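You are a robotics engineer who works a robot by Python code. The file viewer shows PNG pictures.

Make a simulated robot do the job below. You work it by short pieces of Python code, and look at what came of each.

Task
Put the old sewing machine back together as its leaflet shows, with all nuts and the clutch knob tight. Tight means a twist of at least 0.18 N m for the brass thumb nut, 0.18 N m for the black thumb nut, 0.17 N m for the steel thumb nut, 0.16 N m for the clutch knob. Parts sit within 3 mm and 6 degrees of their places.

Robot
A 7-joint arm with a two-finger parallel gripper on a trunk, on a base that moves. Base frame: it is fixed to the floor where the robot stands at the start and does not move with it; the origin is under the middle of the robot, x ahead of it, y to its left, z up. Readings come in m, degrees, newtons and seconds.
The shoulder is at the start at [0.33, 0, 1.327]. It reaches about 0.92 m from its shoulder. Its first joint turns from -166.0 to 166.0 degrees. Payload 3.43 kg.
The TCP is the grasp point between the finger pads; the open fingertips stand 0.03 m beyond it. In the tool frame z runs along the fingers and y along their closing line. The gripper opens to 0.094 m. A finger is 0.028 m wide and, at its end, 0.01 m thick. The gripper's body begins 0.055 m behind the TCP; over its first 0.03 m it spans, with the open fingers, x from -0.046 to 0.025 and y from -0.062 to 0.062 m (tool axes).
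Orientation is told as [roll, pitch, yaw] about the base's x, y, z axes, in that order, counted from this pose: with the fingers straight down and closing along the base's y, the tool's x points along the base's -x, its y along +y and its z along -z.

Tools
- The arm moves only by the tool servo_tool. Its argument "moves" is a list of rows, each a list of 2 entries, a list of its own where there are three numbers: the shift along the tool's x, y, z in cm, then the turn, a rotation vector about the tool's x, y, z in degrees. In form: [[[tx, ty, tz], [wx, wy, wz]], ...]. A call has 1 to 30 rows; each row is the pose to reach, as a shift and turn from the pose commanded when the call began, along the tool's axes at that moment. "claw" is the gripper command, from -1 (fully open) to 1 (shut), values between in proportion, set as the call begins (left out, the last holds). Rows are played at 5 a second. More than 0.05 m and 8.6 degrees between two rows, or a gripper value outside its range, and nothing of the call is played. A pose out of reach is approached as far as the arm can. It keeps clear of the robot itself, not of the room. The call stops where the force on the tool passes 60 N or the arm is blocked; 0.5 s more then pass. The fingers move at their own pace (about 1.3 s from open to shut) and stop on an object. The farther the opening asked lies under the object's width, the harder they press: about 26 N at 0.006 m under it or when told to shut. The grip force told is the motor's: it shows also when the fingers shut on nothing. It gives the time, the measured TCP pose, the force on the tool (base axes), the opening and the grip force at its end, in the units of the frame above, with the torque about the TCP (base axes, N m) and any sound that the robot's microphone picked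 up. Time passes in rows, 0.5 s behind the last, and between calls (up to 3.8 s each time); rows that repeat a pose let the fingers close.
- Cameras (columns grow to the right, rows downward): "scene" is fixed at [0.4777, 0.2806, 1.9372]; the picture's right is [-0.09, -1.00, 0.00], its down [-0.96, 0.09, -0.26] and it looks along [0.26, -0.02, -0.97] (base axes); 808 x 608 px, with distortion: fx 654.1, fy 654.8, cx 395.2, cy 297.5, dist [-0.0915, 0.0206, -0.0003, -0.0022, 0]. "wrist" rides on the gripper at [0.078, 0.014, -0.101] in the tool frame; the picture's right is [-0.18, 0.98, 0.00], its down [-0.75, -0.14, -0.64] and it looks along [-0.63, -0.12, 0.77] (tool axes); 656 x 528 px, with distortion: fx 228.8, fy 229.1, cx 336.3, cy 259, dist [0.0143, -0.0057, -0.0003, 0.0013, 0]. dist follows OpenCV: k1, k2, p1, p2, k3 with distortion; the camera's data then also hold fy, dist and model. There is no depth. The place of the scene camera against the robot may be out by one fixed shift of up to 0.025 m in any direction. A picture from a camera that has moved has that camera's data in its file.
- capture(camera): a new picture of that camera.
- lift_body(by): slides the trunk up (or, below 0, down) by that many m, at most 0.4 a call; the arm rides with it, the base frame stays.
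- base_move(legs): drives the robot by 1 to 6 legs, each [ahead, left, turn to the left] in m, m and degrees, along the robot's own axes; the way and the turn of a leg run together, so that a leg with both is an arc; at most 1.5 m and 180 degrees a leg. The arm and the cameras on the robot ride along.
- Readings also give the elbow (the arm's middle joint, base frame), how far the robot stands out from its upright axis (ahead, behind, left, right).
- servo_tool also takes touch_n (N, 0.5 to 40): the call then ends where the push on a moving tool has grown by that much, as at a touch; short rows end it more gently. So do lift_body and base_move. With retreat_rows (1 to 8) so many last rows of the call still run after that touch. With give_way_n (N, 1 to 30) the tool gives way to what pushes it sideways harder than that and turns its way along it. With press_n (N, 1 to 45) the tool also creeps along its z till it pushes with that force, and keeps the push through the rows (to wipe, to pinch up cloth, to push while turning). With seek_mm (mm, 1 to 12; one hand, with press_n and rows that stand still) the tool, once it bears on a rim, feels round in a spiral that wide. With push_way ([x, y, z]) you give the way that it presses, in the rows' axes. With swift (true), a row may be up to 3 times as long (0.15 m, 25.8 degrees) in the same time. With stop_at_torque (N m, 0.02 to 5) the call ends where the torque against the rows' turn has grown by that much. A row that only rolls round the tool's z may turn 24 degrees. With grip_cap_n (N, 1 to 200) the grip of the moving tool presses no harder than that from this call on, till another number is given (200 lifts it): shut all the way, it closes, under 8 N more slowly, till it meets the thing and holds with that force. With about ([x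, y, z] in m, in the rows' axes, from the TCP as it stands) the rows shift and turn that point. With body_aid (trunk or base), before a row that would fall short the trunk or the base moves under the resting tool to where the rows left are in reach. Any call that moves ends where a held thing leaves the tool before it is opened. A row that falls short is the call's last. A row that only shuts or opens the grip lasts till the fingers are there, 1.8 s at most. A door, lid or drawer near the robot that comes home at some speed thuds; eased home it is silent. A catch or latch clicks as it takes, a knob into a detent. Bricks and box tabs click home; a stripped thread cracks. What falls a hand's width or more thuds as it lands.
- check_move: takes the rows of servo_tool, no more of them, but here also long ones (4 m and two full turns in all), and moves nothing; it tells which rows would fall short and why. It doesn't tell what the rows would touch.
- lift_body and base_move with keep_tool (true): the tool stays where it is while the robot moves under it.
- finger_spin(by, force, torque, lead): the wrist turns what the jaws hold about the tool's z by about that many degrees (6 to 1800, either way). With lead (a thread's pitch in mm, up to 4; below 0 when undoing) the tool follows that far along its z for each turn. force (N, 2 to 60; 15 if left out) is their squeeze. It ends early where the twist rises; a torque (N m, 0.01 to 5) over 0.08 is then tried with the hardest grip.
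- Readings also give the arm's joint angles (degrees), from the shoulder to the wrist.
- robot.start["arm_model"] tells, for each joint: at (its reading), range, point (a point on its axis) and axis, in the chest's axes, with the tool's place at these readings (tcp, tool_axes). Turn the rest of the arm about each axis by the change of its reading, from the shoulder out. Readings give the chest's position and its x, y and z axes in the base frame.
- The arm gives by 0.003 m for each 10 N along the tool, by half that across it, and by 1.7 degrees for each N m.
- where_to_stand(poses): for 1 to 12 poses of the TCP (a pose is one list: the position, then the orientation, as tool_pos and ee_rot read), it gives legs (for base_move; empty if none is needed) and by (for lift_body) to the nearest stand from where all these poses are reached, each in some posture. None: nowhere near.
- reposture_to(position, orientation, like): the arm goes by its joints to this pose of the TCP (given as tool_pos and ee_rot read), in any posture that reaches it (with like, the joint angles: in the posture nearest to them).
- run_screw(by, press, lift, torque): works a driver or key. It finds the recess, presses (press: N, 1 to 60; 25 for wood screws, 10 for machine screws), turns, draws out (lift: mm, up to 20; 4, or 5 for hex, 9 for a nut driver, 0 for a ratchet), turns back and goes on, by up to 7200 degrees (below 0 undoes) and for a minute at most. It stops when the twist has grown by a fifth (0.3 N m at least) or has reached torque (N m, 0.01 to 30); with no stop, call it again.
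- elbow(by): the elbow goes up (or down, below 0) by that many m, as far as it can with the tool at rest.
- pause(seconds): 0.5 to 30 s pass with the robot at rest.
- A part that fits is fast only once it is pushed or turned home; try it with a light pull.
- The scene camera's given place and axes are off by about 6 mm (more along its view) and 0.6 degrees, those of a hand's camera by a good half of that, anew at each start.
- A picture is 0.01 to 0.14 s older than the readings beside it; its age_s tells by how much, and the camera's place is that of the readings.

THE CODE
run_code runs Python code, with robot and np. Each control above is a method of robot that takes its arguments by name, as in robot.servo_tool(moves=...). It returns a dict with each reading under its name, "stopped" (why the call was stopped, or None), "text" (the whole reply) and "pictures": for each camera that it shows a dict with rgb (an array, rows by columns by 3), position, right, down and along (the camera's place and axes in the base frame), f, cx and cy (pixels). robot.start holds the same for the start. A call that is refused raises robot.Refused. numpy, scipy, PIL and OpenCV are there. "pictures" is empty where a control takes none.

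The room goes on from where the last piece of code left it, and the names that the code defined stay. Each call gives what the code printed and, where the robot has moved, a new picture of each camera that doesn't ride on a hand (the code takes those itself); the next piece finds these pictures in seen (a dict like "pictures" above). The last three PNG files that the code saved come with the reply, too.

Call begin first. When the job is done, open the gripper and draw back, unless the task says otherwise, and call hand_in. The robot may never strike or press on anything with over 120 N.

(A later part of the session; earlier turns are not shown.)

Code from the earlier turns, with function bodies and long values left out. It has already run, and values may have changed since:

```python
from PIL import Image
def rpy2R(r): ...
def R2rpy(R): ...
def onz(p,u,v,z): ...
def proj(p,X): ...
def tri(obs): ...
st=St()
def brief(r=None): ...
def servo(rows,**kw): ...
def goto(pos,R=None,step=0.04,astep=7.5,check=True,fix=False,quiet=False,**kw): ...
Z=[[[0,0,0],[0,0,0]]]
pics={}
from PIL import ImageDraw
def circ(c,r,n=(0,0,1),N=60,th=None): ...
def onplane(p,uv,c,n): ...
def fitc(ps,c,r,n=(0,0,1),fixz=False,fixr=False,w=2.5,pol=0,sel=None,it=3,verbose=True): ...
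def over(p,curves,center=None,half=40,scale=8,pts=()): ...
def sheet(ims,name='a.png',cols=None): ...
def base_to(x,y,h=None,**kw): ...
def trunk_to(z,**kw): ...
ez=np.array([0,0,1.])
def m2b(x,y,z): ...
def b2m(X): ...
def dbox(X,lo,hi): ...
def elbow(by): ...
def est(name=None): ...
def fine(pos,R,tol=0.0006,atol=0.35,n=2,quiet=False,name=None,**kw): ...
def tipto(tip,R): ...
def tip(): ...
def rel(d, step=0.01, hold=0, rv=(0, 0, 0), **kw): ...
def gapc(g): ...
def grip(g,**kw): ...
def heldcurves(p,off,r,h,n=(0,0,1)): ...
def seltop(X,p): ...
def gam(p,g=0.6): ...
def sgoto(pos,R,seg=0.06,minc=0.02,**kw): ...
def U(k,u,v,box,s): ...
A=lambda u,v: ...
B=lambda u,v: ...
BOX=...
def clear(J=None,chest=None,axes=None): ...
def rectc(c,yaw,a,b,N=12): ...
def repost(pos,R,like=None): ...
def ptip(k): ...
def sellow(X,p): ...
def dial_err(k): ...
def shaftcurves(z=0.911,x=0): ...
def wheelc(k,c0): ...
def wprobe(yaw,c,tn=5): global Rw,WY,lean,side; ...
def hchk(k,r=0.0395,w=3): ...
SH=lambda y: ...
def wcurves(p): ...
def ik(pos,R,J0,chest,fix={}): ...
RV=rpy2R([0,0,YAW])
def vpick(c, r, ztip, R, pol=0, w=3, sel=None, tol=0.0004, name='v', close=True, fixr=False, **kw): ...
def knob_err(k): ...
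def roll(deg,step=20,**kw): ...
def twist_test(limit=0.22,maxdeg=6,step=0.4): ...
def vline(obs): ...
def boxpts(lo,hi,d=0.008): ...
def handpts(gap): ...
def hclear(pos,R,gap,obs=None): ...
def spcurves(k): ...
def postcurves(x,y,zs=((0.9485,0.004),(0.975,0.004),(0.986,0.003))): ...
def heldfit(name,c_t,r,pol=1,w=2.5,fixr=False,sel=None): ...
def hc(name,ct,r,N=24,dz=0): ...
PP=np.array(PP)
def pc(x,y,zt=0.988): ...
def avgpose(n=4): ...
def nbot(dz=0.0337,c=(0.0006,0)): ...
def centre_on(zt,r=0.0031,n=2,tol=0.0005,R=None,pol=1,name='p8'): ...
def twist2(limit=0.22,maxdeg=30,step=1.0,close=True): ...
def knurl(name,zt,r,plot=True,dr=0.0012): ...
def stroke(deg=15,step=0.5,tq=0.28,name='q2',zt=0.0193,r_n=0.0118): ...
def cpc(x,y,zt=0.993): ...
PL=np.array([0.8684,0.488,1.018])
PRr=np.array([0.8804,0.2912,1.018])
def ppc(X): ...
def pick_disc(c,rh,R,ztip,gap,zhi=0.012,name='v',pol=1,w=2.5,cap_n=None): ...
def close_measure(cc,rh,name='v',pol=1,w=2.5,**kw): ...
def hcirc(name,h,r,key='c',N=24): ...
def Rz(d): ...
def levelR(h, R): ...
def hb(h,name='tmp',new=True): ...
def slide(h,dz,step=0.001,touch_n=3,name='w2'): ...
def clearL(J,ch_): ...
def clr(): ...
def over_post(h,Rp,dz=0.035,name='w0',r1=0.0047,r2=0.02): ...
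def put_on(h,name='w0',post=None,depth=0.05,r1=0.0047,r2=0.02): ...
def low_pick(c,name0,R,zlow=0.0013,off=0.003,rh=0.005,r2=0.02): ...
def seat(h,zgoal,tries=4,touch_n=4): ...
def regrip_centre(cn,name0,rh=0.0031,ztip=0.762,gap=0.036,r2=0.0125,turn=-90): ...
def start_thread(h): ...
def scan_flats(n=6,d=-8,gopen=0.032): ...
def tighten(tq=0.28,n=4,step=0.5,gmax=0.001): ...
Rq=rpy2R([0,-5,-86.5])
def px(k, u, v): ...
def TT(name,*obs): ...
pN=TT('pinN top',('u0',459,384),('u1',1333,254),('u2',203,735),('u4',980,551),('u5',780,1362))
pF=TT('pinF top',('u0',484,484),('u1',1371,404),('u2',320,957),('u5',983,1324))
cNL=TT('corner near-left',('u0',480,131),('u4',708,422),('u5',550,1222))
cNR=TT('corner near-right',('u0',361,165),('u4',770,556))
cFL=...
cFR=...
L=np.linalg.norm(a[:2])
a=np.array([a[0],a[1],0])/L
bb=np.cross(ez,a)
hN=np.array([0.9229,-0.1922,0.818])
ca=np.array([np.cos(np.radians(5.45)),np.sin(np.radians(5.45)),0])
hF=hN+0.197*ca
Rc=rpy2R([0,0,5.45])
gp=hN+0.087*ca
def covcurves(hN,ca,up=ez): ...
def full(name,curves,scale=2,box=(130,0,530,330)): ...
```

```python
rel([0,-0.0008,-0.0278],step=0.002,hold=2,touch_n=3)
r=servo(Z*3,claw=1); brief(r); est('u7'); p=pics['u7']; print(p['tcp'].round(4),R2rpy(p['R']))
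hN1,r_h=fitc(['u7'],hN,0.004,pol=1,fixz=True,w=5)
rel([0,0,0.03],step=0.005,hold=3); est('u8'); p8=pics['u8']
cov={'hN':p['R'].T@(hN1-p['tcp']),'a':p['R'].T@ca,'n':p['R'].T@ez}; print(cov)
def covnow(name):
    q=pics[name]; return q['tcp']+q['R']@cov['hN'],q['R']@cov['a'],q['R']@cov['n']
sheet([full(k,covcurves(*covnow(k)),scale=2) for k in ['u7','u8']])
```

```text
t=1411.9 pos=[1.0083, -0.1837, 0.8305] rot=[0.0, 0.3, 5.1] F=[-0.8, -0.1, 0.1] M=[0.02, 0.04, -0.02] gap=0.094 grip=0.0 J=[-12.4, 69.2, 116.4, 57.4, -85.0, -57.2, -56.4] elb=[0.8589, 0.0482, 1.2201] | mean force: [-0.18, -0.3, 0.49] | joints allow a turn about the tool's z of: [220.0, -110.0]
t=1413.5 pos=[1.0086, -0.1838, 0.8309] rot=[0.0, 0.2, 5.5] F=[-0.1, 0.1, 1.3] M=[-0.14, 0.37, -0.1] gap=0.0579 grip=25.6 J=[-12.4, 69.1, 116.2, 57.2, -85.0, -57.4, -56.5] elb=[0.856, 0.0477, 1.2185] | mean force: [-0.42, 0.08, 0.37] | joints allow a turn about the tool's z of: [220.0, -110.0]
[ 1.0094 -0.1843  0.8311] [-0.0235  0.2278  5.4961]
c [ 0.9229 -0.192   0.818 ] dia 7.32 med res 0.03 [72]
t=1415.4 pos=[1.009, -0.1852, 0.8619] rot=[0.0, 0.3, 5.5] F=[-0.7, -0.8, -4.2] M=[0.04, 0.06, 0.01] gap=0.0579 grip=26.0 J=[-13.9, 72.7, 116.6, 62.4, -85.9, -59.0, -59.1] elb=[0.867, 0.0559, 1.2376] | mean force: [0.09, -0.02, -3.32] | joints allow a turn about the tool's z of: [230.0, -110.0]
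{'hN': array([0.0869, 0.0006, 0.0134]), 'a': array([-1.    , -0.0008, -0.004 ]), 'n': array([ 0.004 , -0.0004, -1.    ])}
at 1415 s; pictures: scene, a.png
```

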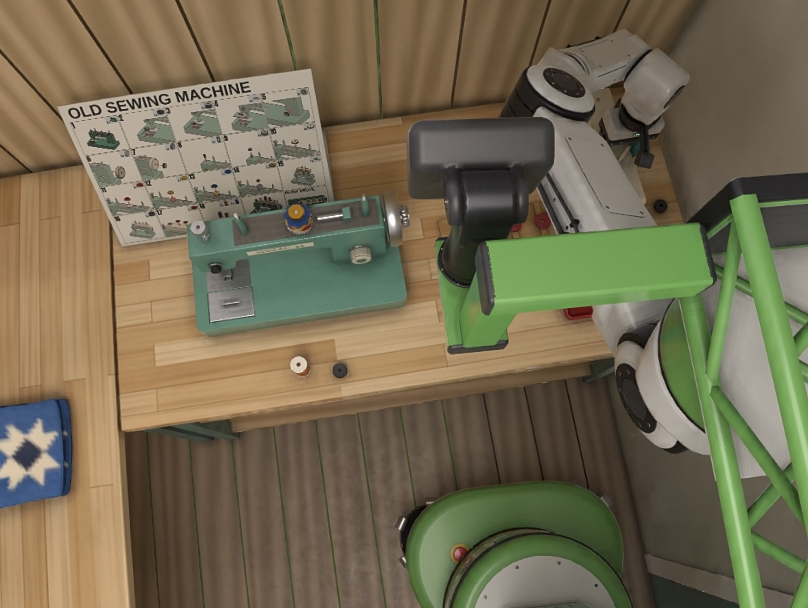

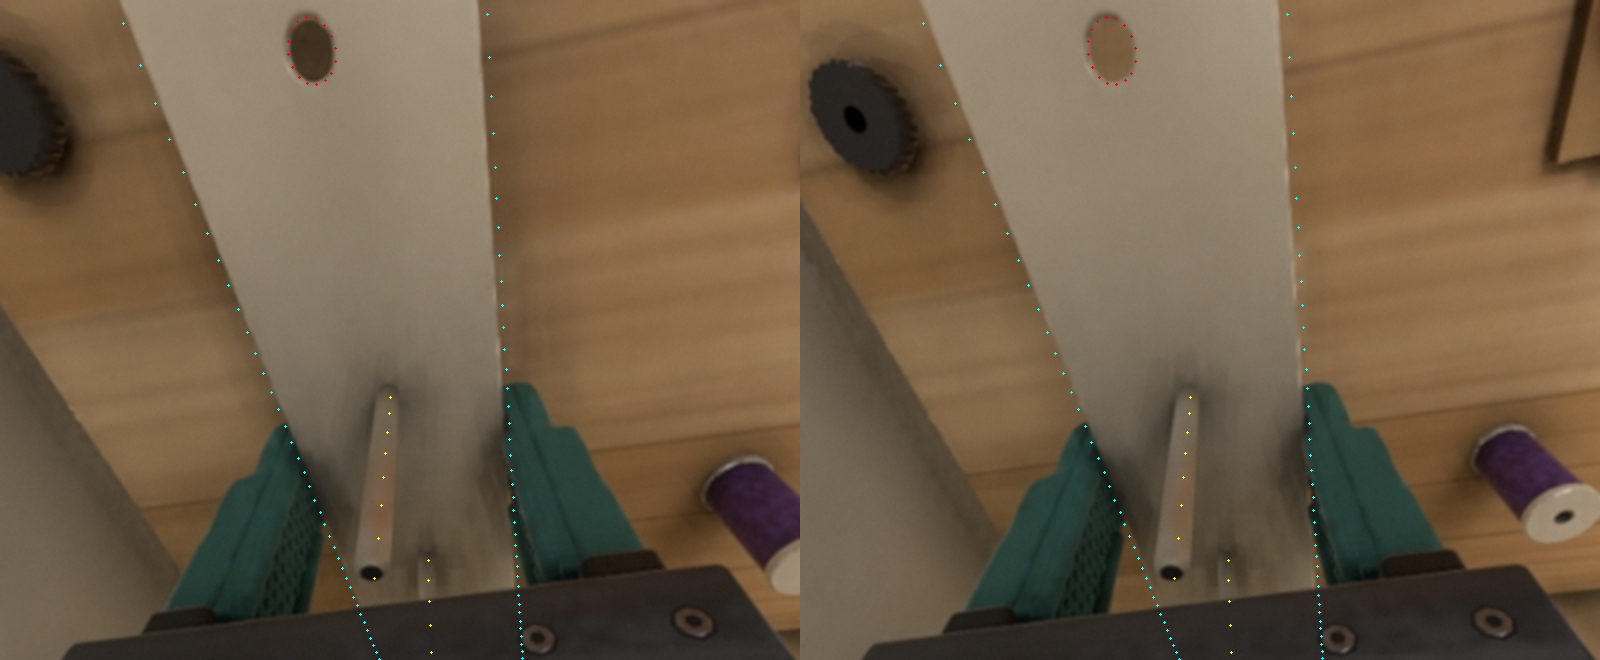

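```python
cov['hN']=np.array([0.0869,0.0004,0.0134]); cov['a']=np.array([-1,-0.003,-0.004])
sgoto([0.99,-0.17,0.96],Rc)
trunk_to(1.40)
sgoto([0.87,-0.03,1.135],Rc)
base_to(0.19,0.13)
def cover_pose(hR,hL,ztop):
    a=np.array(hL)-np.array(hR); a[2]=0; a/=np.linalg.norm(a)
    n_t=cov['n']/np.linalg.norm(cov['n']); a_t=cov['a']-n_t*(cov['a']@n_t); a_t/=np.linalg.norm(a_t)
    R=np.array([a,np.cross(ez,a),ez]).T@np.array([a_t,np.cross(n_t,a_t),n_t])
    return np.array([hR[0],hR[1],ztop])-R@cov['hN'],R
tpc,Rcp=cover_pose(PRr,PL,1.008); print(tpc,R2rpy(Rcp))
sgoto([0.87,0.12,1.135],Rcp)
est('u9'); print(clr())
full('u9',covcurves(*covnow('u9')),scale=2).save('a.png')
```

```text
t=1417.1 pos=[0.9898, -0.1703, 0.9613] rot=[0.0, -0.1, 5.5] F=[-0.1, 0.4, -3.4] M=[-0.01, 0.04, 0.04] gap=0.0579 grip=25.8 J=[-20.6, 83.7, 114.9, 80.5, -87.4, -64.3, -67.4] elb=[0.8759, 0.1043, 1.3078] | joints allow a turn about the tool's z of: [240.0, -100.0]
{'mach': 0.267, 'leaf': 0.319, 'back': 0.093, 'right': 0.106, 'table': 0.282}
t=1418.1 pos=[0.9901, -0.1702, 0.9943] rot=[0.0, -0.1, 5.5] F=[0.4, 0.1, -3.9] M=[0.01, 0.02, 0.02] gap=0.0579 grip=26.0 J=[-20.7, 83.9, 114.7, 80.9, -87.4, -64.6, -67.6] elb=[0.8721, 0.1041, 1.3417]
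[0.5185, 0.0061, 1.3963]
t=1421.5 pos=[0.8912, -0.0518, 1.1132] rot=[0.0, -0.1, 5.5] F=[0.5, -0.1, -3.3] M=[-0.04, 0.05, 0.03] gap=0.0579 grip=25.7 J=[-41.8, 105.4, 117.1, 115.2, -93.5, -59.2, -74.2] elb=[0.8113, 0.222, 1.4841] | out of reach, approached as far as the arm can: row 1 (row 1: the arm would meet the robot's body; short by 0.007 m and 0.0 degrees) | joints allow a turn about the tool's z of: [10.0, 0.0]
{'mach': 0.333, 'leaf': 0.392, 'back': 0.184, 'right': 0.235, 'table': 0.433}
t=1423.1 pos=[0.8923, 0.0733, 1.1138] rot=[0.0, -0.1, 5.5] F=[-0.2, -0.3, -3.3] M=[-0.02, 0.03, 0.0] gap=0.0579 grip=25.8 J=[-41.8, 105.4, 117.0, 115.2, -93.5, -59.3, -74.1] elb=[0.8131, 0.3484, 1.4836]
[0.194, 0.1283, 0.4] [0.5214, 0.1307, 1.4024] [0.812, 0.45, 0.33, 0.291]
[0.8752 0.378  1.0211] [-0.0235  0.2278 93.6611]
Traceback (most recent call last):
  File "code184", line 12, in <module>
    sgoto([0.87,0.12,1.135],Rcp)
    ~~~~~^^^^^^^^^^^^^^^^^^^^^^^
  File "code42", line 6, in sgoto
    if 'every row is in reach' not in c['text']: raise RuntimeError('unreachable: '+c['text'])
                                                 ^^^^^^^^^^^^^^^^^^^^^^^^^^^^^^^^^^^^^^^^^^^^^
RuntimeError: unreachable: would fall short: row 1, 2, 3, 4, 5 (row 1: the arm would meet the robot's body; short by 0.01 m and 17.0 degrees; another posture of the arm reaches the last pose; with body_aid the robot looks for a place from which the rows are in reach)
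at 1423 s; pictures: scene
```

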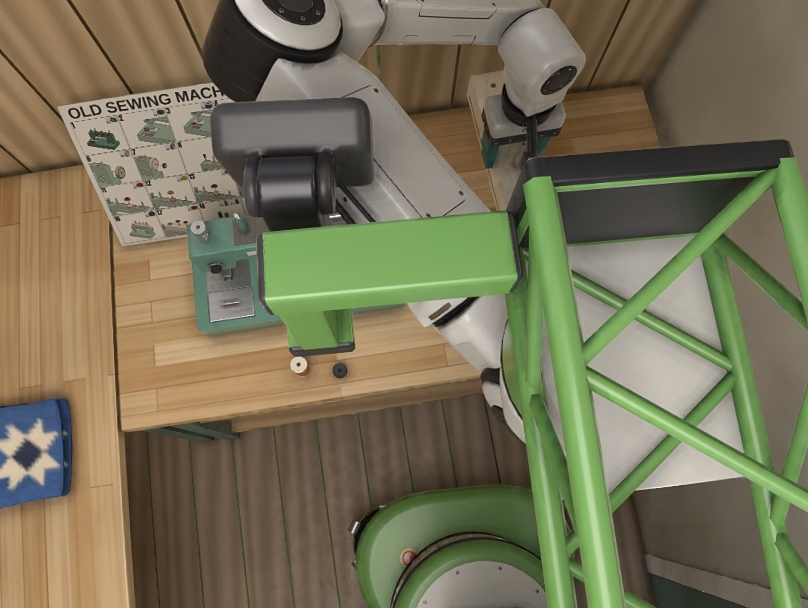

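```python
elbow(-0.16)
sgoto([0.88,0.07,1.135],Rcp)
est('u9'); print(clr())
full('u9',covcurves(*covnow('u9')),scale=2).save('a.png')
```

```text
t=1423.6 pos=[0.8923, 0.073, 1.1138] rot=[0.0, -0.1, 5.5] F=[-0.7, -0.7, -3.2] M=[0.02, 0.06, 0.01] gap=0.0579 grip=26.1 J=[-41.8, 105.4, 117.0, 115.2, -93.5, -59.3, -74.2] elb=[0.8131, 0.3484, 1.4836] | out of reach, approached as far as the arm can: row 1
{'mach': 0.257, 'leaf': 0.318, 'back': 0.174, 'right': 0.358, 'table': 0.434}
Traceback (most recent call last):
  File "code185", line 2, in <module>
    sgoto([0.88,0.07,1.135],Rcp)
    ~~~~~^^^^^^^^^^^^^^^^^^^^^^^
  File "code42", line 6, in sgoto
    if 'every row is in reach' not in c['text']: raise RuntimeError('unreachable: '+c['text'])
                                                 ^^^^^^^^^^^^^^^^^^^^^^^^^^^^^^^^^^^^^^^^^^^^^
RuntimeError: unreachable: would fall short: row 1, 2, 3, 4, 5 (row 1: the arm would meet the robot's body; short by 0.004 m and 15.0 degrees; another posture of the arm reaches the last pose; with body_aid the robot looks for a place from which the rows are in reach)
at 1424 s; pictures: scene
```

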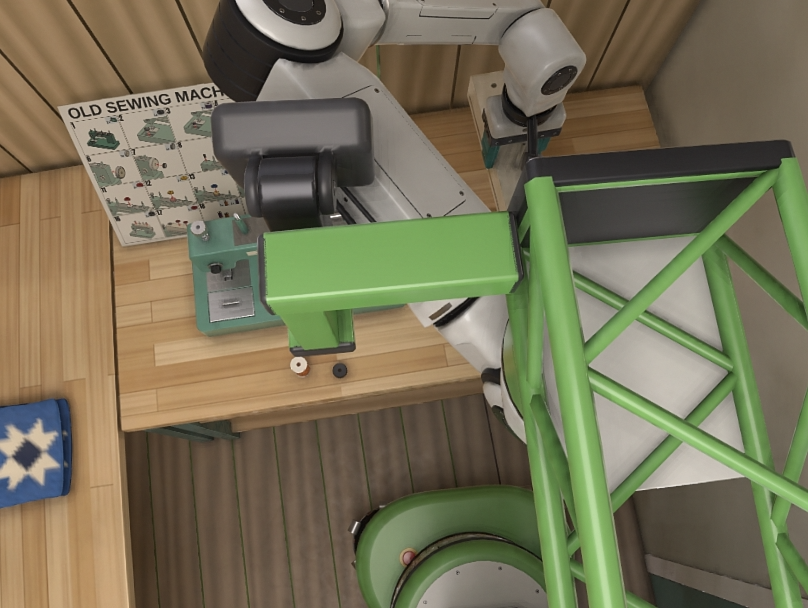

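```python
goto([0.94,0.01,1.05],Rc)
elbow(-0.17)
print(st.r['elbow'],st.r['joint angles'],clr())
```

```text
t=1424.7 pos=[0.9401, 0.0091, 1.0484] rot=[0.1, -0.1, 5.5] F=[-0.7, -0.5, -3.3] M=[0.0, 0.05, 0.01] gap=0.0579 grip=25.8 J=[-29.2, 95.9, 120.1, 99.7, -91.0, -59.4, -74.1] elb=[0.8591, 0.2832, 1.4216] | joints allow a turn about the tool's z of: [240.0, -100.0]
t=1426.1 pos=[0.9414, 0.0096, 1.0497] rot=[-0.1, 0.0, 5.6] F=[0.1, -0.9, -3.4] M=[0.0, 0.05, 0.03] gap=0.0579 grip=26.3 J=[-38.8, 66.2, 91.2, 100.7, -66.4, -93.0, -67.0] elb=[0.8081, 0.313, 1.2512]
{'mach': 0.151, 'leaf': 0.191, 'back': 0.133, 'right': 0.29, 'table': 0.37}
[0.8081, 0.313, 1.2512] [-38.8, 66.2, 91.2, 100.7, -66.4, -93.0, -67.0] {'mach': 0.151, 'leaf': 0.191, 'back': 0.133, 'right': 0.29, 'table': 0.37, 'leafW': 0.244}
at 1426 s; pictures: scene
```

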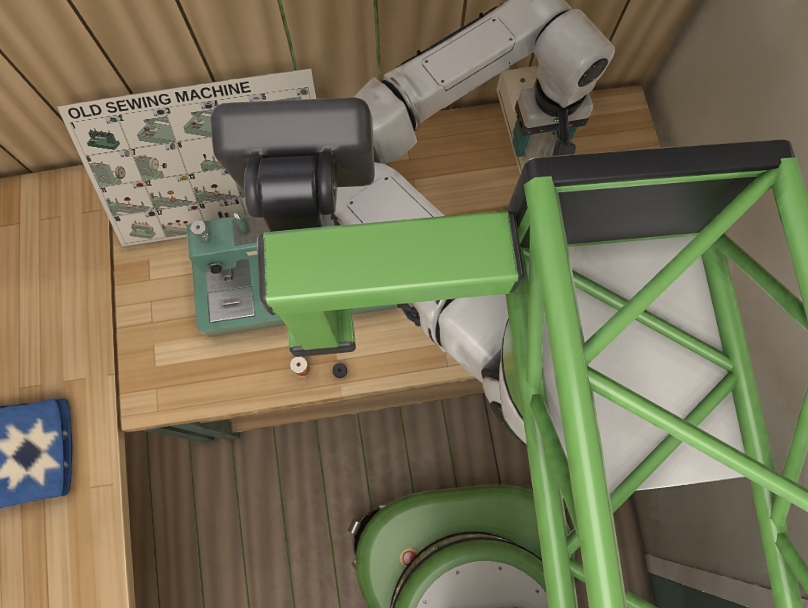

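```python
sgoto([0.89,0.05,1.125],Rc)
sgoto([0.89,0.08,1.125],Rcp)
est('u9'); print(clr())
full('u9',covcurves(*covnow('u9')),scale=2).save('a.png')
```

```text
t=1427.9 pos=[0.8915, 0.0498, 1.1247] rot=[0.0, -0.1, 5.5] F=[-0.3, 1.3, -3.0] M=[-0.01, 0.03, -0.02] gap=0.0579 grip=25.9 J=[-46.6, 73.2, 89.1, 115.6, -75.1, -97.9, -73.2] elb=[0.7913, 0.3635, 1.2956] | joints allow a turn about the tool's z of: [240.0, -100.0]
{'mach': 0.205, 'leaf': 0.235, 'back': 0.177, 'right': 0.335, 'table': 0.446}
t=1431.8 pos=[0.889, 0.0799, 1.1246] rot=[0.1, 0.4, 93.8] F=[0.2, 0.1, -3.2] M=[-0.05, -0.05, 0.02] gap=0.0579 grip=25.6 J=[-52.1, 69.1, 87.1, 116.9, -72.6, -101.4, -156.1] elb=[0.7617, 0.38, 1.2753] | joints allow a turn about the tool's z of: [190.0, -20.0]
{'mach': 0.19, 'leaf': 0.225, 'back': 0.177, 'right': 0.364, 'table': 0.439}
{'mach': 0.19, 'leaf': 0.225, 'back': 0.177, 'right': 0.364, 'table': 0.439, 'leafW': 0.286}
at 1432 s; pictures: scene, a.png
```

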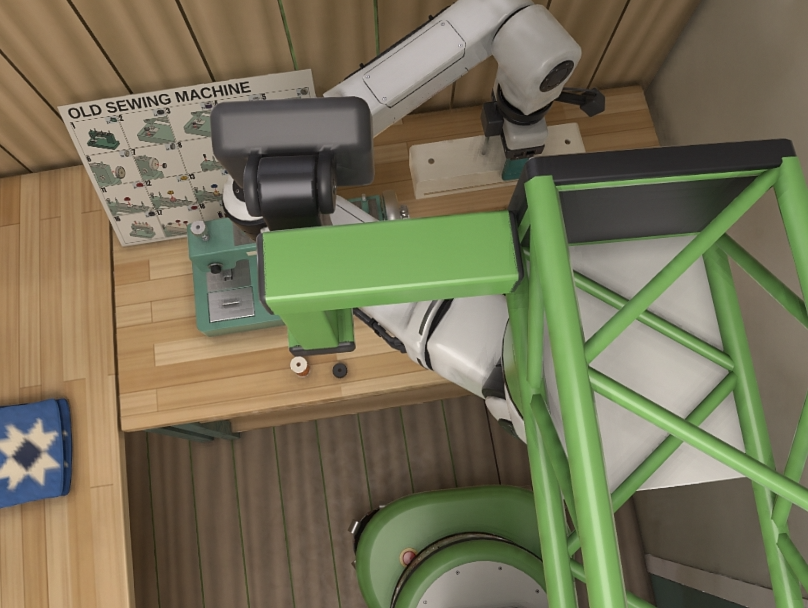

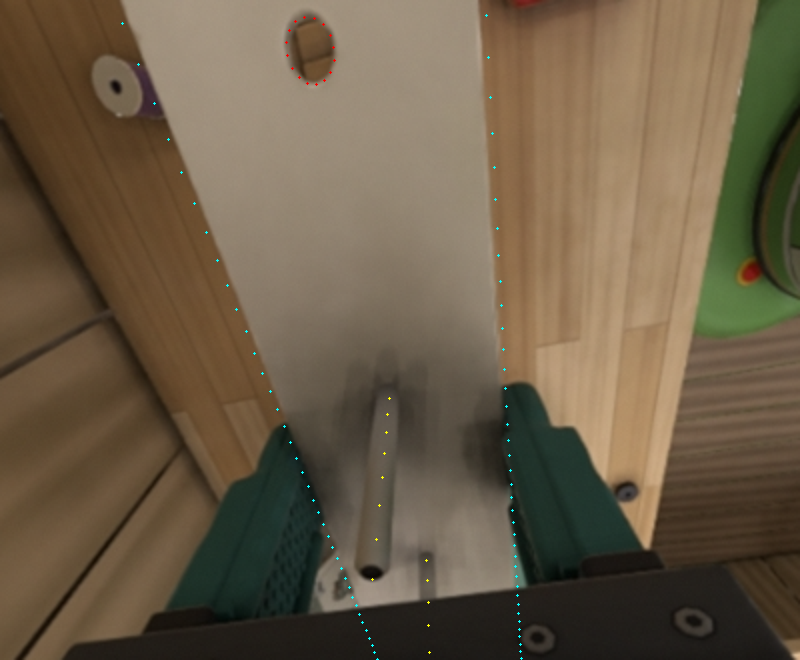

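```python
def tri_s(obs,s):
    o=[(pics[k],x0+u/s-.5,y0+v/s-.5) for k,x0,y0,u,v in obs]; X,e=tri(o); print(X.round(4),np.round(e,1).tolist()); return X
PL2=tri_s([('c0',412,129,262,250),('c1',436,17,297,198),('c2',364,96,238,243),('c3',505,72,324,236)],5)
PR2=tri_s([('c0',169,173,154,267),('c1',116,93,118,245),('c2',96,149,118,262),('c3',207,177,167,257)],5)
sgoto([tpc[0]+0.055,tpc[1]-0.01,1.12],Rcp); est('z0')
sgoto([tpc[0]-0.055,tpc[1]-0.01,1.12],Rcp); est('z1')
sheet([over(k,ppc(X),center=[X[0],X[1],1.0],half=35,scale=6) for X in [PL2,PR2] for k in ['z0','z1']],cols=2)
sheet([Image.fromarray(pics[k]['rgb']).crop((130,0,530,330)).resize((800,660)) for k in ['z0','z1']],'b.png')
```

```text
[0.8684 0.4878 1.0192] [[-0.8, 0.3], [0.1, 0.1], [0.5, -0.1], [0.4, -0.4]]
[0.8818 0.3013 1.0369] [[2.3, 12.7], [-4.9, 7.5], [-5.5, 12.4], [7.2, -35.0]]
t=1436.3 pos=[0.9305, 0.3674, 1.1194] rot=[0.0, 0.4, 93.7] F=[0.5, 0.3, -3.4] M=[-0.02, 0.0, 0.03] gap=0.0579 grip=26.2 J=[-80.1, 74.7, 86.6, 95.6, -75.4, -94.6, -108.0] elb=[0.6196, 0.4754, 1.3083] | joints allow a turn about the tool's z of: [140.0, -70.0]
{'mach': 0.184, 'leaf': 0.179, 'back': 0.155, 'right': 0.424, 'table': 0.44}
t=1438.8 pos=[0.8203, 0.3681, 1.12] rot=[0.1, 0.3, 93.7] F=[-0.1, 0.4, -3.9] M=[-0.05, 0.01, 0.02] gap=0.0579 grip=25.9 J=[-97.2, 74.1, 90.9, 114.6, -75.5, -95.6, -110.3] elb=[0.5142, 0.4881, 1.3005] | joints allow a turn about the tool's z of: [240.0, -70.0]
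{'mach': 0.184, 'leaf': 0.23, 'back': 0.263, 'right': 0.425, 'table': 0.439}
at 1439 s; pictures: scene, a.png, b.png
```

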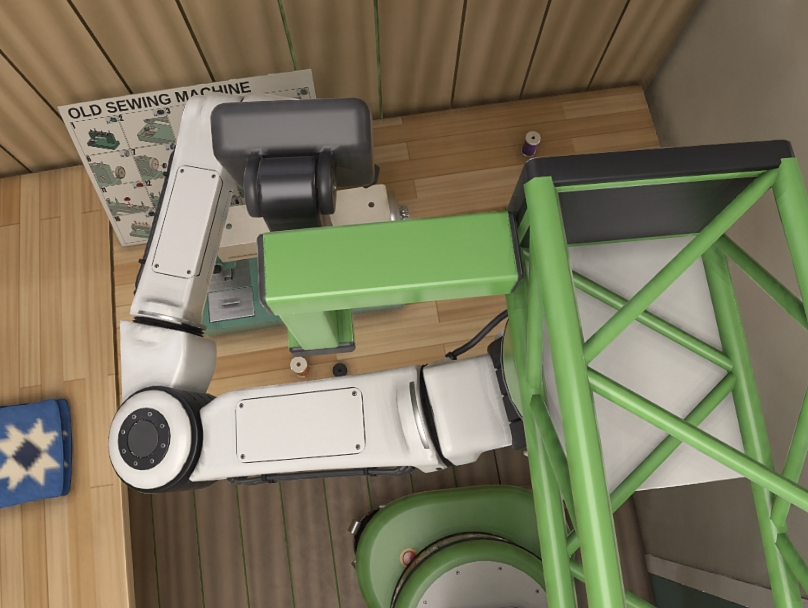

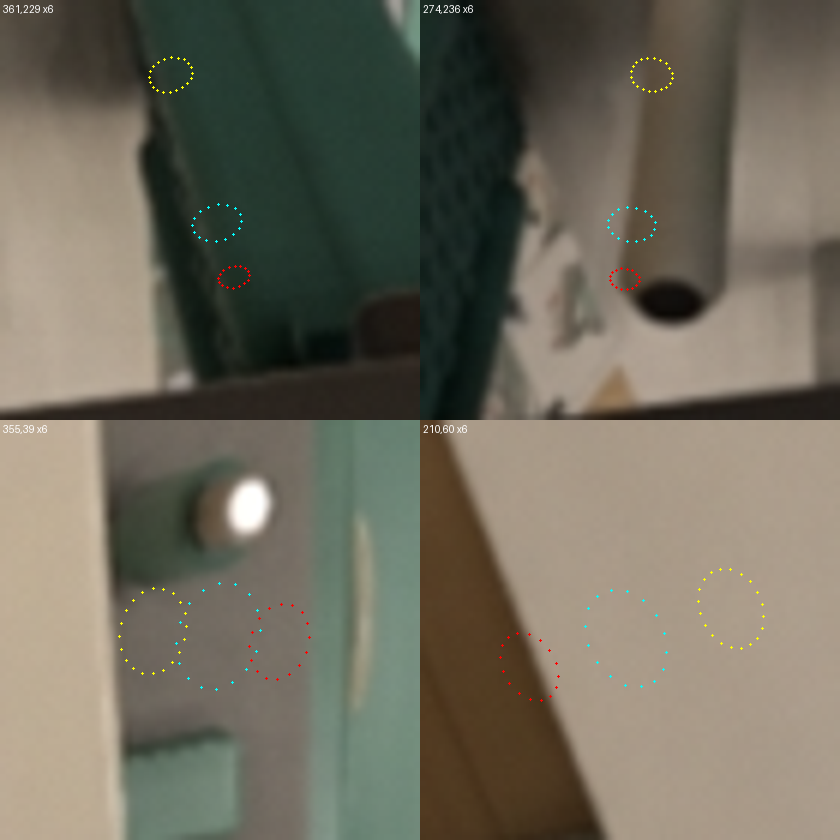

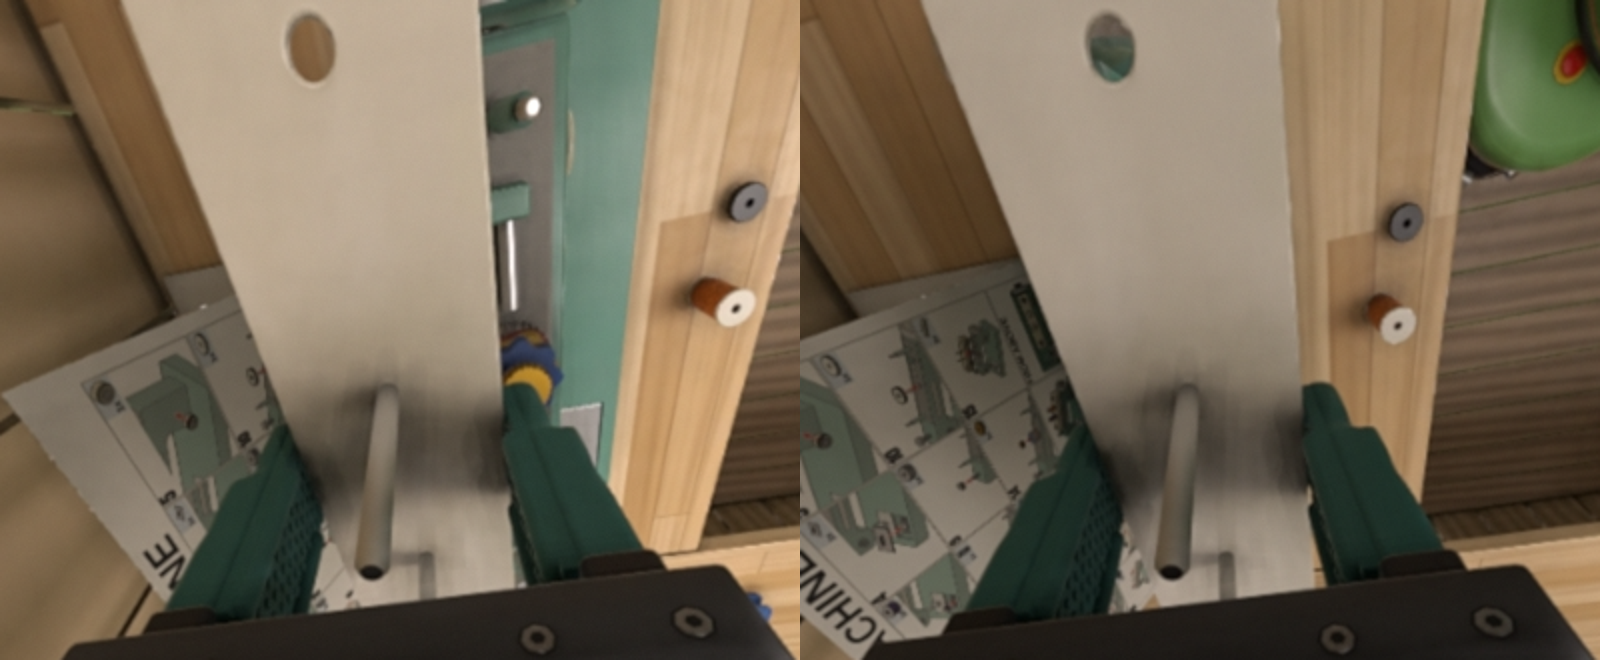

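```python
o3=proj(pics['c3'],np.array([PRr[0],PRr[1],1.0])).astype(int)-40; print(o3)
o=[(pics[k],x0+u/s-.5,y0+v/s-.5) for k,x0,y0,u,v,s in [('c0',169,173,154,267,5),('c1',116,93,118,245,5),('c2',96,149,118,262,5),('c3',o3[0],o3[1],167,257,5),('z0',355,39,249,86,6)]]
PR2,e=tri(o); print(PR2.round(4),np.round(e,1).tolist())
print(onz(pics['z0'],355+249/6-.5,39+86/6-.5,1.0192).round(4))
d=PL2-PR2; print(np.linalg.norm(d[:2]),np.degrees(np.arctan2(d[1],d[0])))
d=PP[:2]-PR2[:2]; print(np.degrees(np.arctan2(d[1],d[0])))
```

```text
[207 131]
[0.8815 0.2903 1.0174] [[0.1, -0.4], [-0.3, 0.5], [0.4, 0.0], [-0.3, 0.1], [0.1, 0.3]]
[0.8819 0.2902 1.0192]
0.19793934280169165 93.77935966295504
93.640146556572
at 1439 s; pictures: none, as the robot has not moved
```

```python
PRr=np.array([0.8814,0.2908,1.019]); PL=np.array([0.8686,0.4877,1.019])
tpc,Rcp=cover_pose(PRr,PL,1.008)
sgoto(tpc+[0,0,0.09],Rcp)
fine(tpc+[0,0,0.078],Rcp,n=2,name='z2')
def cov_err(name):
    h,a,n=covnow(name); f=h+0.197*a; print('R hole',((h-PRr)*1000).round(1),'L hole',((f-PL)*1000).round(1),'tilt',np.degrees(n[:2]).round(2)); return h,f
cov_err('z2')
r=rel([0,0,-0.05],step=0.002,hold=2,touch_n=3); est('z3'); cov_err('z3')
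sheet([over(k,[covcurves(*covnow(k))[0],circ(PRr,0.0022,N=12)],center=covnow(k)[0],half=26,scale=10) for k in ['z2','z3']])
```

```text
t=1439.6 pos=[0.8763, 0.3761, 1.1102] rot=[-0.1, 0.0, 93.8] F=[-0.5, 0.1, -2.7] M=[-0.06, 0.02, -0.04] gap=0.0579 grip=25.6 J=[-88.9, 74.0, 89.3, 104.3, -74.6, -94.4, -108.4] elb=[0.5638, 0.49, 1.3015] | joints allow a turn about the tool's z of: [160.0, -70.0]
{'mach': 0.172, 'leaf': 0.192, 'back': 0.208, 'right': 0.424, 'table': 0.432}
fine: err mm [ 0.3   0.54 -0.3 ] deg [-0.38  0.03  0.36] J [-89.4, 72.8, 90.1, 103.4, -73.8, -93.7, -107.7] F [-0.1, 0.2, -4.7] {'mach': 0.159, 'leaf': 0.182, 'back': 0.21, 'right': 0.424, 'table': 0.419}
R hole [ 0.8  0.5 67.3] L hole [-0.4  0.1 66. ] tilt [0.03 0.38]
t=1446.2 pos=[0.8758, 0.3772, 1.047] rot=[-0.1, 0.6, 94.3] F=[0.0, -0.3, -3.4] M=[-0.04, 0.0, -0.02] gap=0.0579 grip=25.9 J=[-89.8, 69.1, 94.2, 101.0, -69.2, -89.9, -106.1] elb=[0.5564, 0.4774, 1.2662] | mean force: [-0.26, -0.22, -3.96] | joints allow a turn about the tool's z of: [190.0, -80.0]
R hole [ 1.1 -0.3 16.7] L hole [-0.1 -0.7 15.6] tilt [-0.05  0.31]
at 1446 s; pictures: scene, a.png
```

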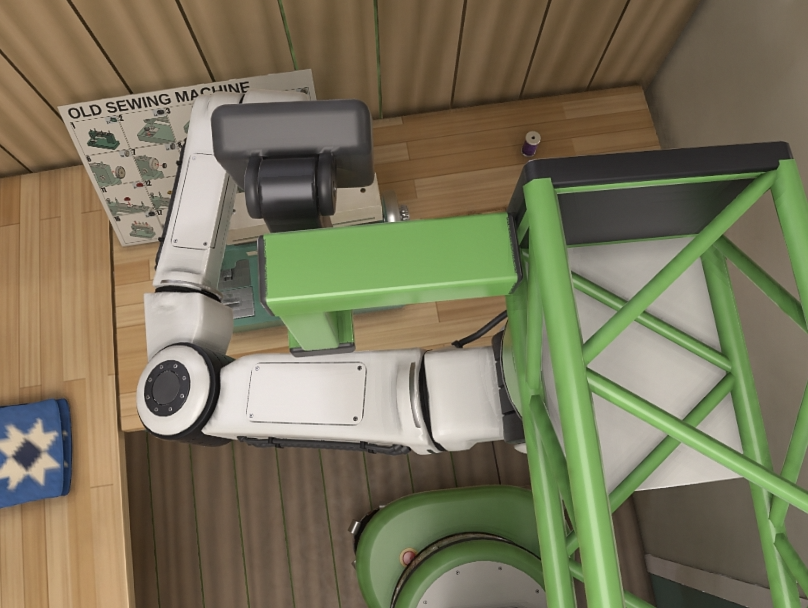

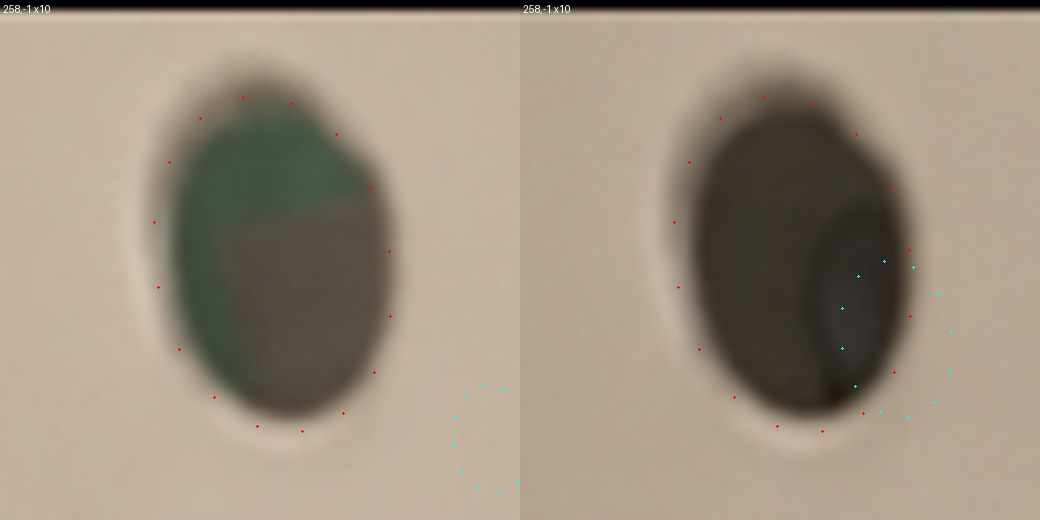

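```python
r=rel([0,-0.0005,-0.008],step=0.001,hold=2,rv=(0,0,0.3),touch_n=3); est('z4'); cov_err('z4')
if not r['stopped']:
    r=rel([0,0,-0.012],step=0.001,hold=2,touch_n=3)
est('z5'); cov_err('z5')
sheet([over(k,[covcurves(*covnow(k))[0],circ(PRr,0.0022,N=12)],center=covnow(k)[0],half=26,scale=10) for k in ['z4','z5']])
```

```text
t=1448.6 pos=[0.8754, 0.3778, 1.0403] rot=[0.1, 0.6, 93.7] F=[-0.7, -0.2, -3.5] M=[-0.04, 0.03, -0.03] gap=0.0579 grip=25.8 J=[-89.8, 68.5, 94.7, 100.5, -68.6, -89.4, -105.2] elb=[0.5598, 0.4757, 1.2611] | mean force: [0.1, 0.58, -3.74] | joints allow a turn about the tool's z of: [190.0, -80.0]
R hole [ 0.2 -0.7  9.5] L hole [ 0.9 -1.   8.1] tilt [0.08 0.41]
t=1451.6 pos=[0.8747, 0.3774, 1.0283] rot=[0.1, 0.6, 93.7] F=[-0.3, 0.2, -3.4] M=[-0.03, 0.01, -0.01] gap=0.0579 grip=26.3 J=[-89.9, 67.8, 96.0, 99.7, -67.7, -88.0, -104.9] elb=[0.5584, 0.4763, 1.2561] | mean force: [0.18, -0.23, -3.44] | joints allow a turn about the tool's z of: [200.0, -80.0]
R hole [-0.1 -0.4 -2.6] L hole [ 0.7 -0.7 -3.8] tilt [0.11 0.37]
at 1452 s; pictures: scene, a.png
```

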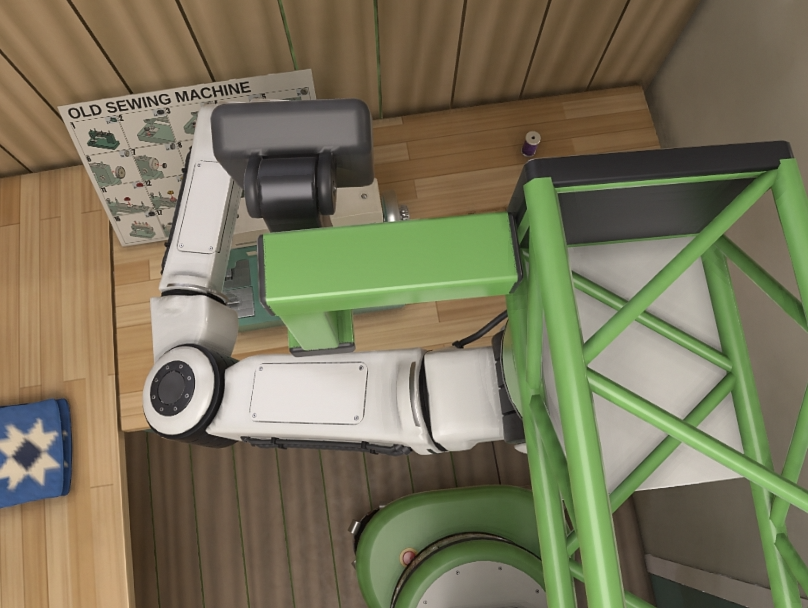

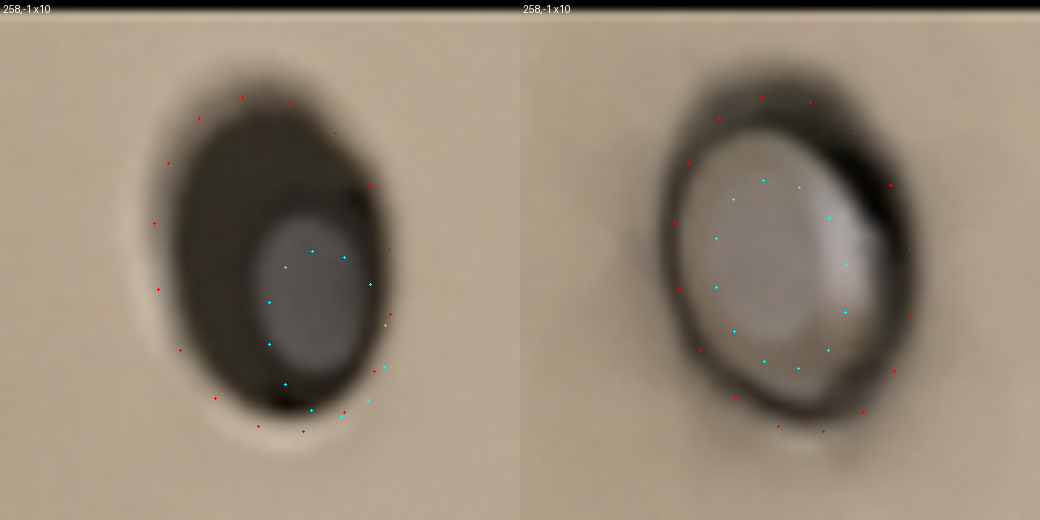

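```python
r=rel([0,0,-0.013],step=0.001,hold=2,touch_n=5); est('z6'); cov_err('z6')
r=servo(Z*4); brief(r)
full('z6',covcurves(*covnow('z6')),scale=2).save('a.png')
```

```text
t=1454.3 pos=[0.8754, 0.3774, 1.021] rot=[0.0, 0.3, 93.8] F=[-0.8, -0.3, -2.0] M=[0.14, -0.01, 0.01] gap=0.0579 grip=25.7 J=[-89.8, 67.3, 96.4, 99.2, -66.8, -87.6, -104.8] elb=[0.5576, 0.4698, 1.2564] STOP:stopped in row 11: the force on the tool changed by as much as was asked; the commanded pose now lies on the row's line, as far along as the tool got | joints allow a turn about the tool's z of: [200.0, -80.0] | stopped in row 11: the force on the tool changed by as much as was asked; the commanded pose now lies on the row's line, as far along as the tool got
R hole [  0.1  -0.3 -10.5] L hole [  0.5  -0.6 -10.7] tilt [0.   0.07]
t=1455.2 pos=[0.8754, 0.3774, 1.021] rot=[0.0, 0.3, 93.8] F=[0.5, -0.3, -1.7] M=[0.15, -0.01, 0.03] gap=0.0579 grip=25.5 J=[-89.8, 67.2, 96.4, 99.2, -66.8, -87.6, -104.8] elb=[0.5576, 0.4698, 1.2564] | mean force: [-0.52, -0.21, -1.95] | joints allow a turn about the tool's z of: [200.0, -80.0]
at 1455 s; pictures: scene, a.png
```

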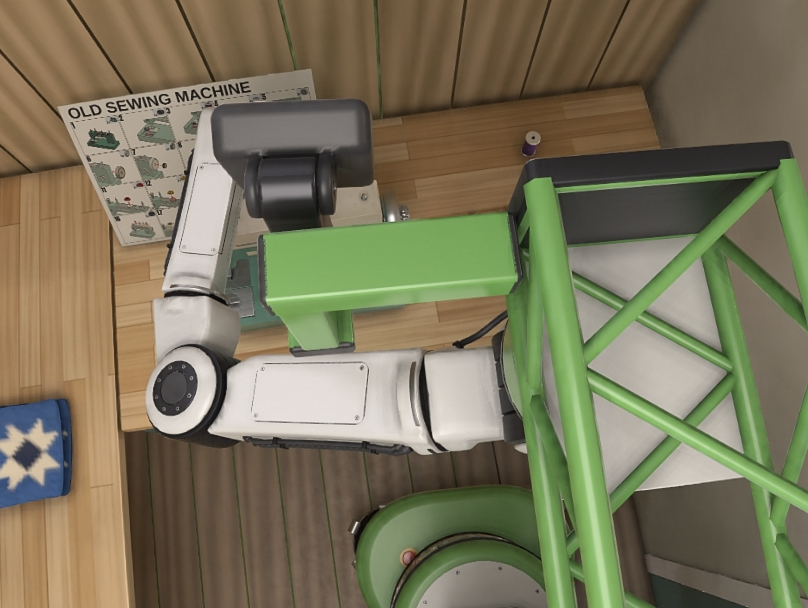

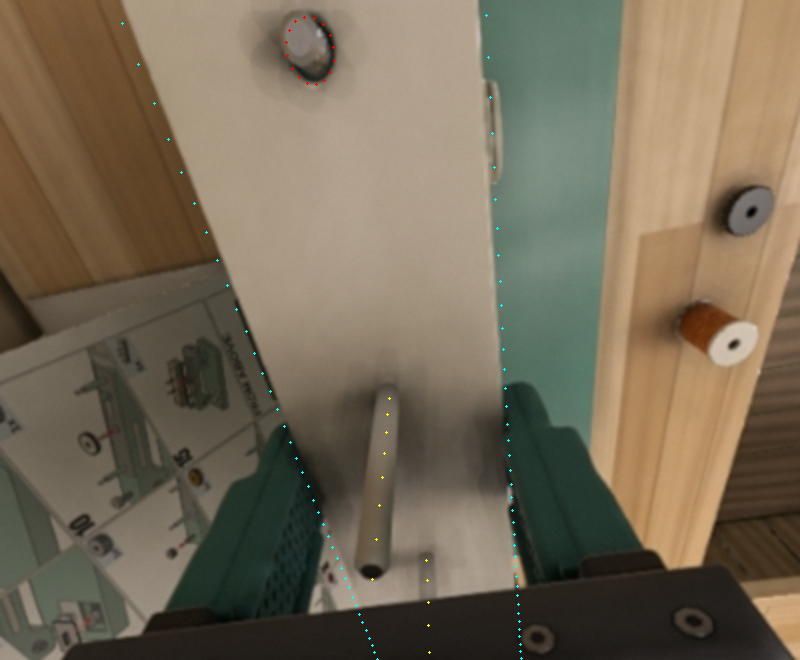

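```python
rel([0,0,-0.0008],hold=2)
grip(0.085)
rel([0,0,0.11],step=0.015)
BOX['cover']=([-0.032,-0.135,0.75],[0.032,0.117,1.025]); BOX['pins']=([-0.018,-0.063,0.75],[0.018,0.033,1.075])
est('z7')
sgoto([0.88,0.39,1.13],RV); est('z8')
sgoto([0.93,0.39,1.13],RV); est('z9')
sheet([Image.fromarray(pics[k]['rgb']).crop((60,0,620,300)).resize((1400,750),Image.LANCZOS) for k in ['z8','z9']],cols=1)
```

```text
t=1455.9 pos=[0.8754, 0.3774, 1.021] rot=[0.0, 0.3, 93.8] F=[0.3, -0.3, -2.4] M=[0.16, -0.07, 0.02] gap=0.0579 grip=26.3 J=[-89.8, 67.3, 96.4, 99.2, -66.8, -87.6, -104.8] elb=[0.5576, 0.4698, 1.2564] | mean force: [0.12, -0.26, -1.79] | joints allow a turn about the tool's z of: [200.0, -90.0]
t=1456.9 pos=[0.8747, 0.3759, 1.0212] rot=[0.0, 0.3, 93.8] F=[-0.2, -0.2, 0.2] M=[-0.03, -0.02, -0.02] gap=0.0848 grip=0.1 J=[-89.9, 67.1, 96.5, 99.3, -66.7, -87.6, -104.8] elb=[0.5572, 0.4697, 1.2533] | mean force: [0.33, -0.24, 0.56] | joints allow a turn about the tool's z of: [200.0, -90.0]
t=1459.1 pos=[0.8747, 0.3777, 1.131] rot=[0.0, 0.3, 93.8] F=[-0.4, -0.2, -0.8] M=[0.03, -0.02, 0.01] gap=0.0848 grip=0.0 J=[-88.9, 75.3, 87.2, 104.9, -76.7, -96.2, -108.6] elb=[0.5651, 0.4904, 1.3089] | joints allow a turn about the tool's z of: [170.0, -70.0]
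t=1463.7 pos=[0.8814, 0.3887, 1.1302] rot=[0.0, 0.0, 2.9] F=[-0.3, -0.1, -0.1] M=[0.01, -0.01, -0.01] gap=0.0848 grip=0.1 J=[-88.4, 80.4, 91.9, 102.4, -80.1, -90.3, -17.1] elb=[0.5677, 0.4981, 1.3407] | joints allow a turn about the tool's z of: [60.0, -160.0]
{'mach': 0.135, 'leaf': 0.206, 'back': 0.205, 'right': 0.424, 'table': 0.45}
t=1464.5 pos=[0.9308, 0.389, 1.13] rot=[0.0, 0.3, 3.9] F=[0.3, -0.4, 0.8] M=[0.02, -0.04, -0.03] gap=0.0848 grip=0.0 J=[-80.9, 80.9, 90.9, 93.2, -81.0, -89.8, -16.2] elb=[0.6147, 0.4878, 1.3442] | joints allow a turn about the tool's z of: [30.0, -160.0]
{'mach': 0.139, 'leaf': 0.189, 'back': 0.156, 'right': 0.424, 'table': 0.451}
at 1464 s; pictures: scene, a.png
```

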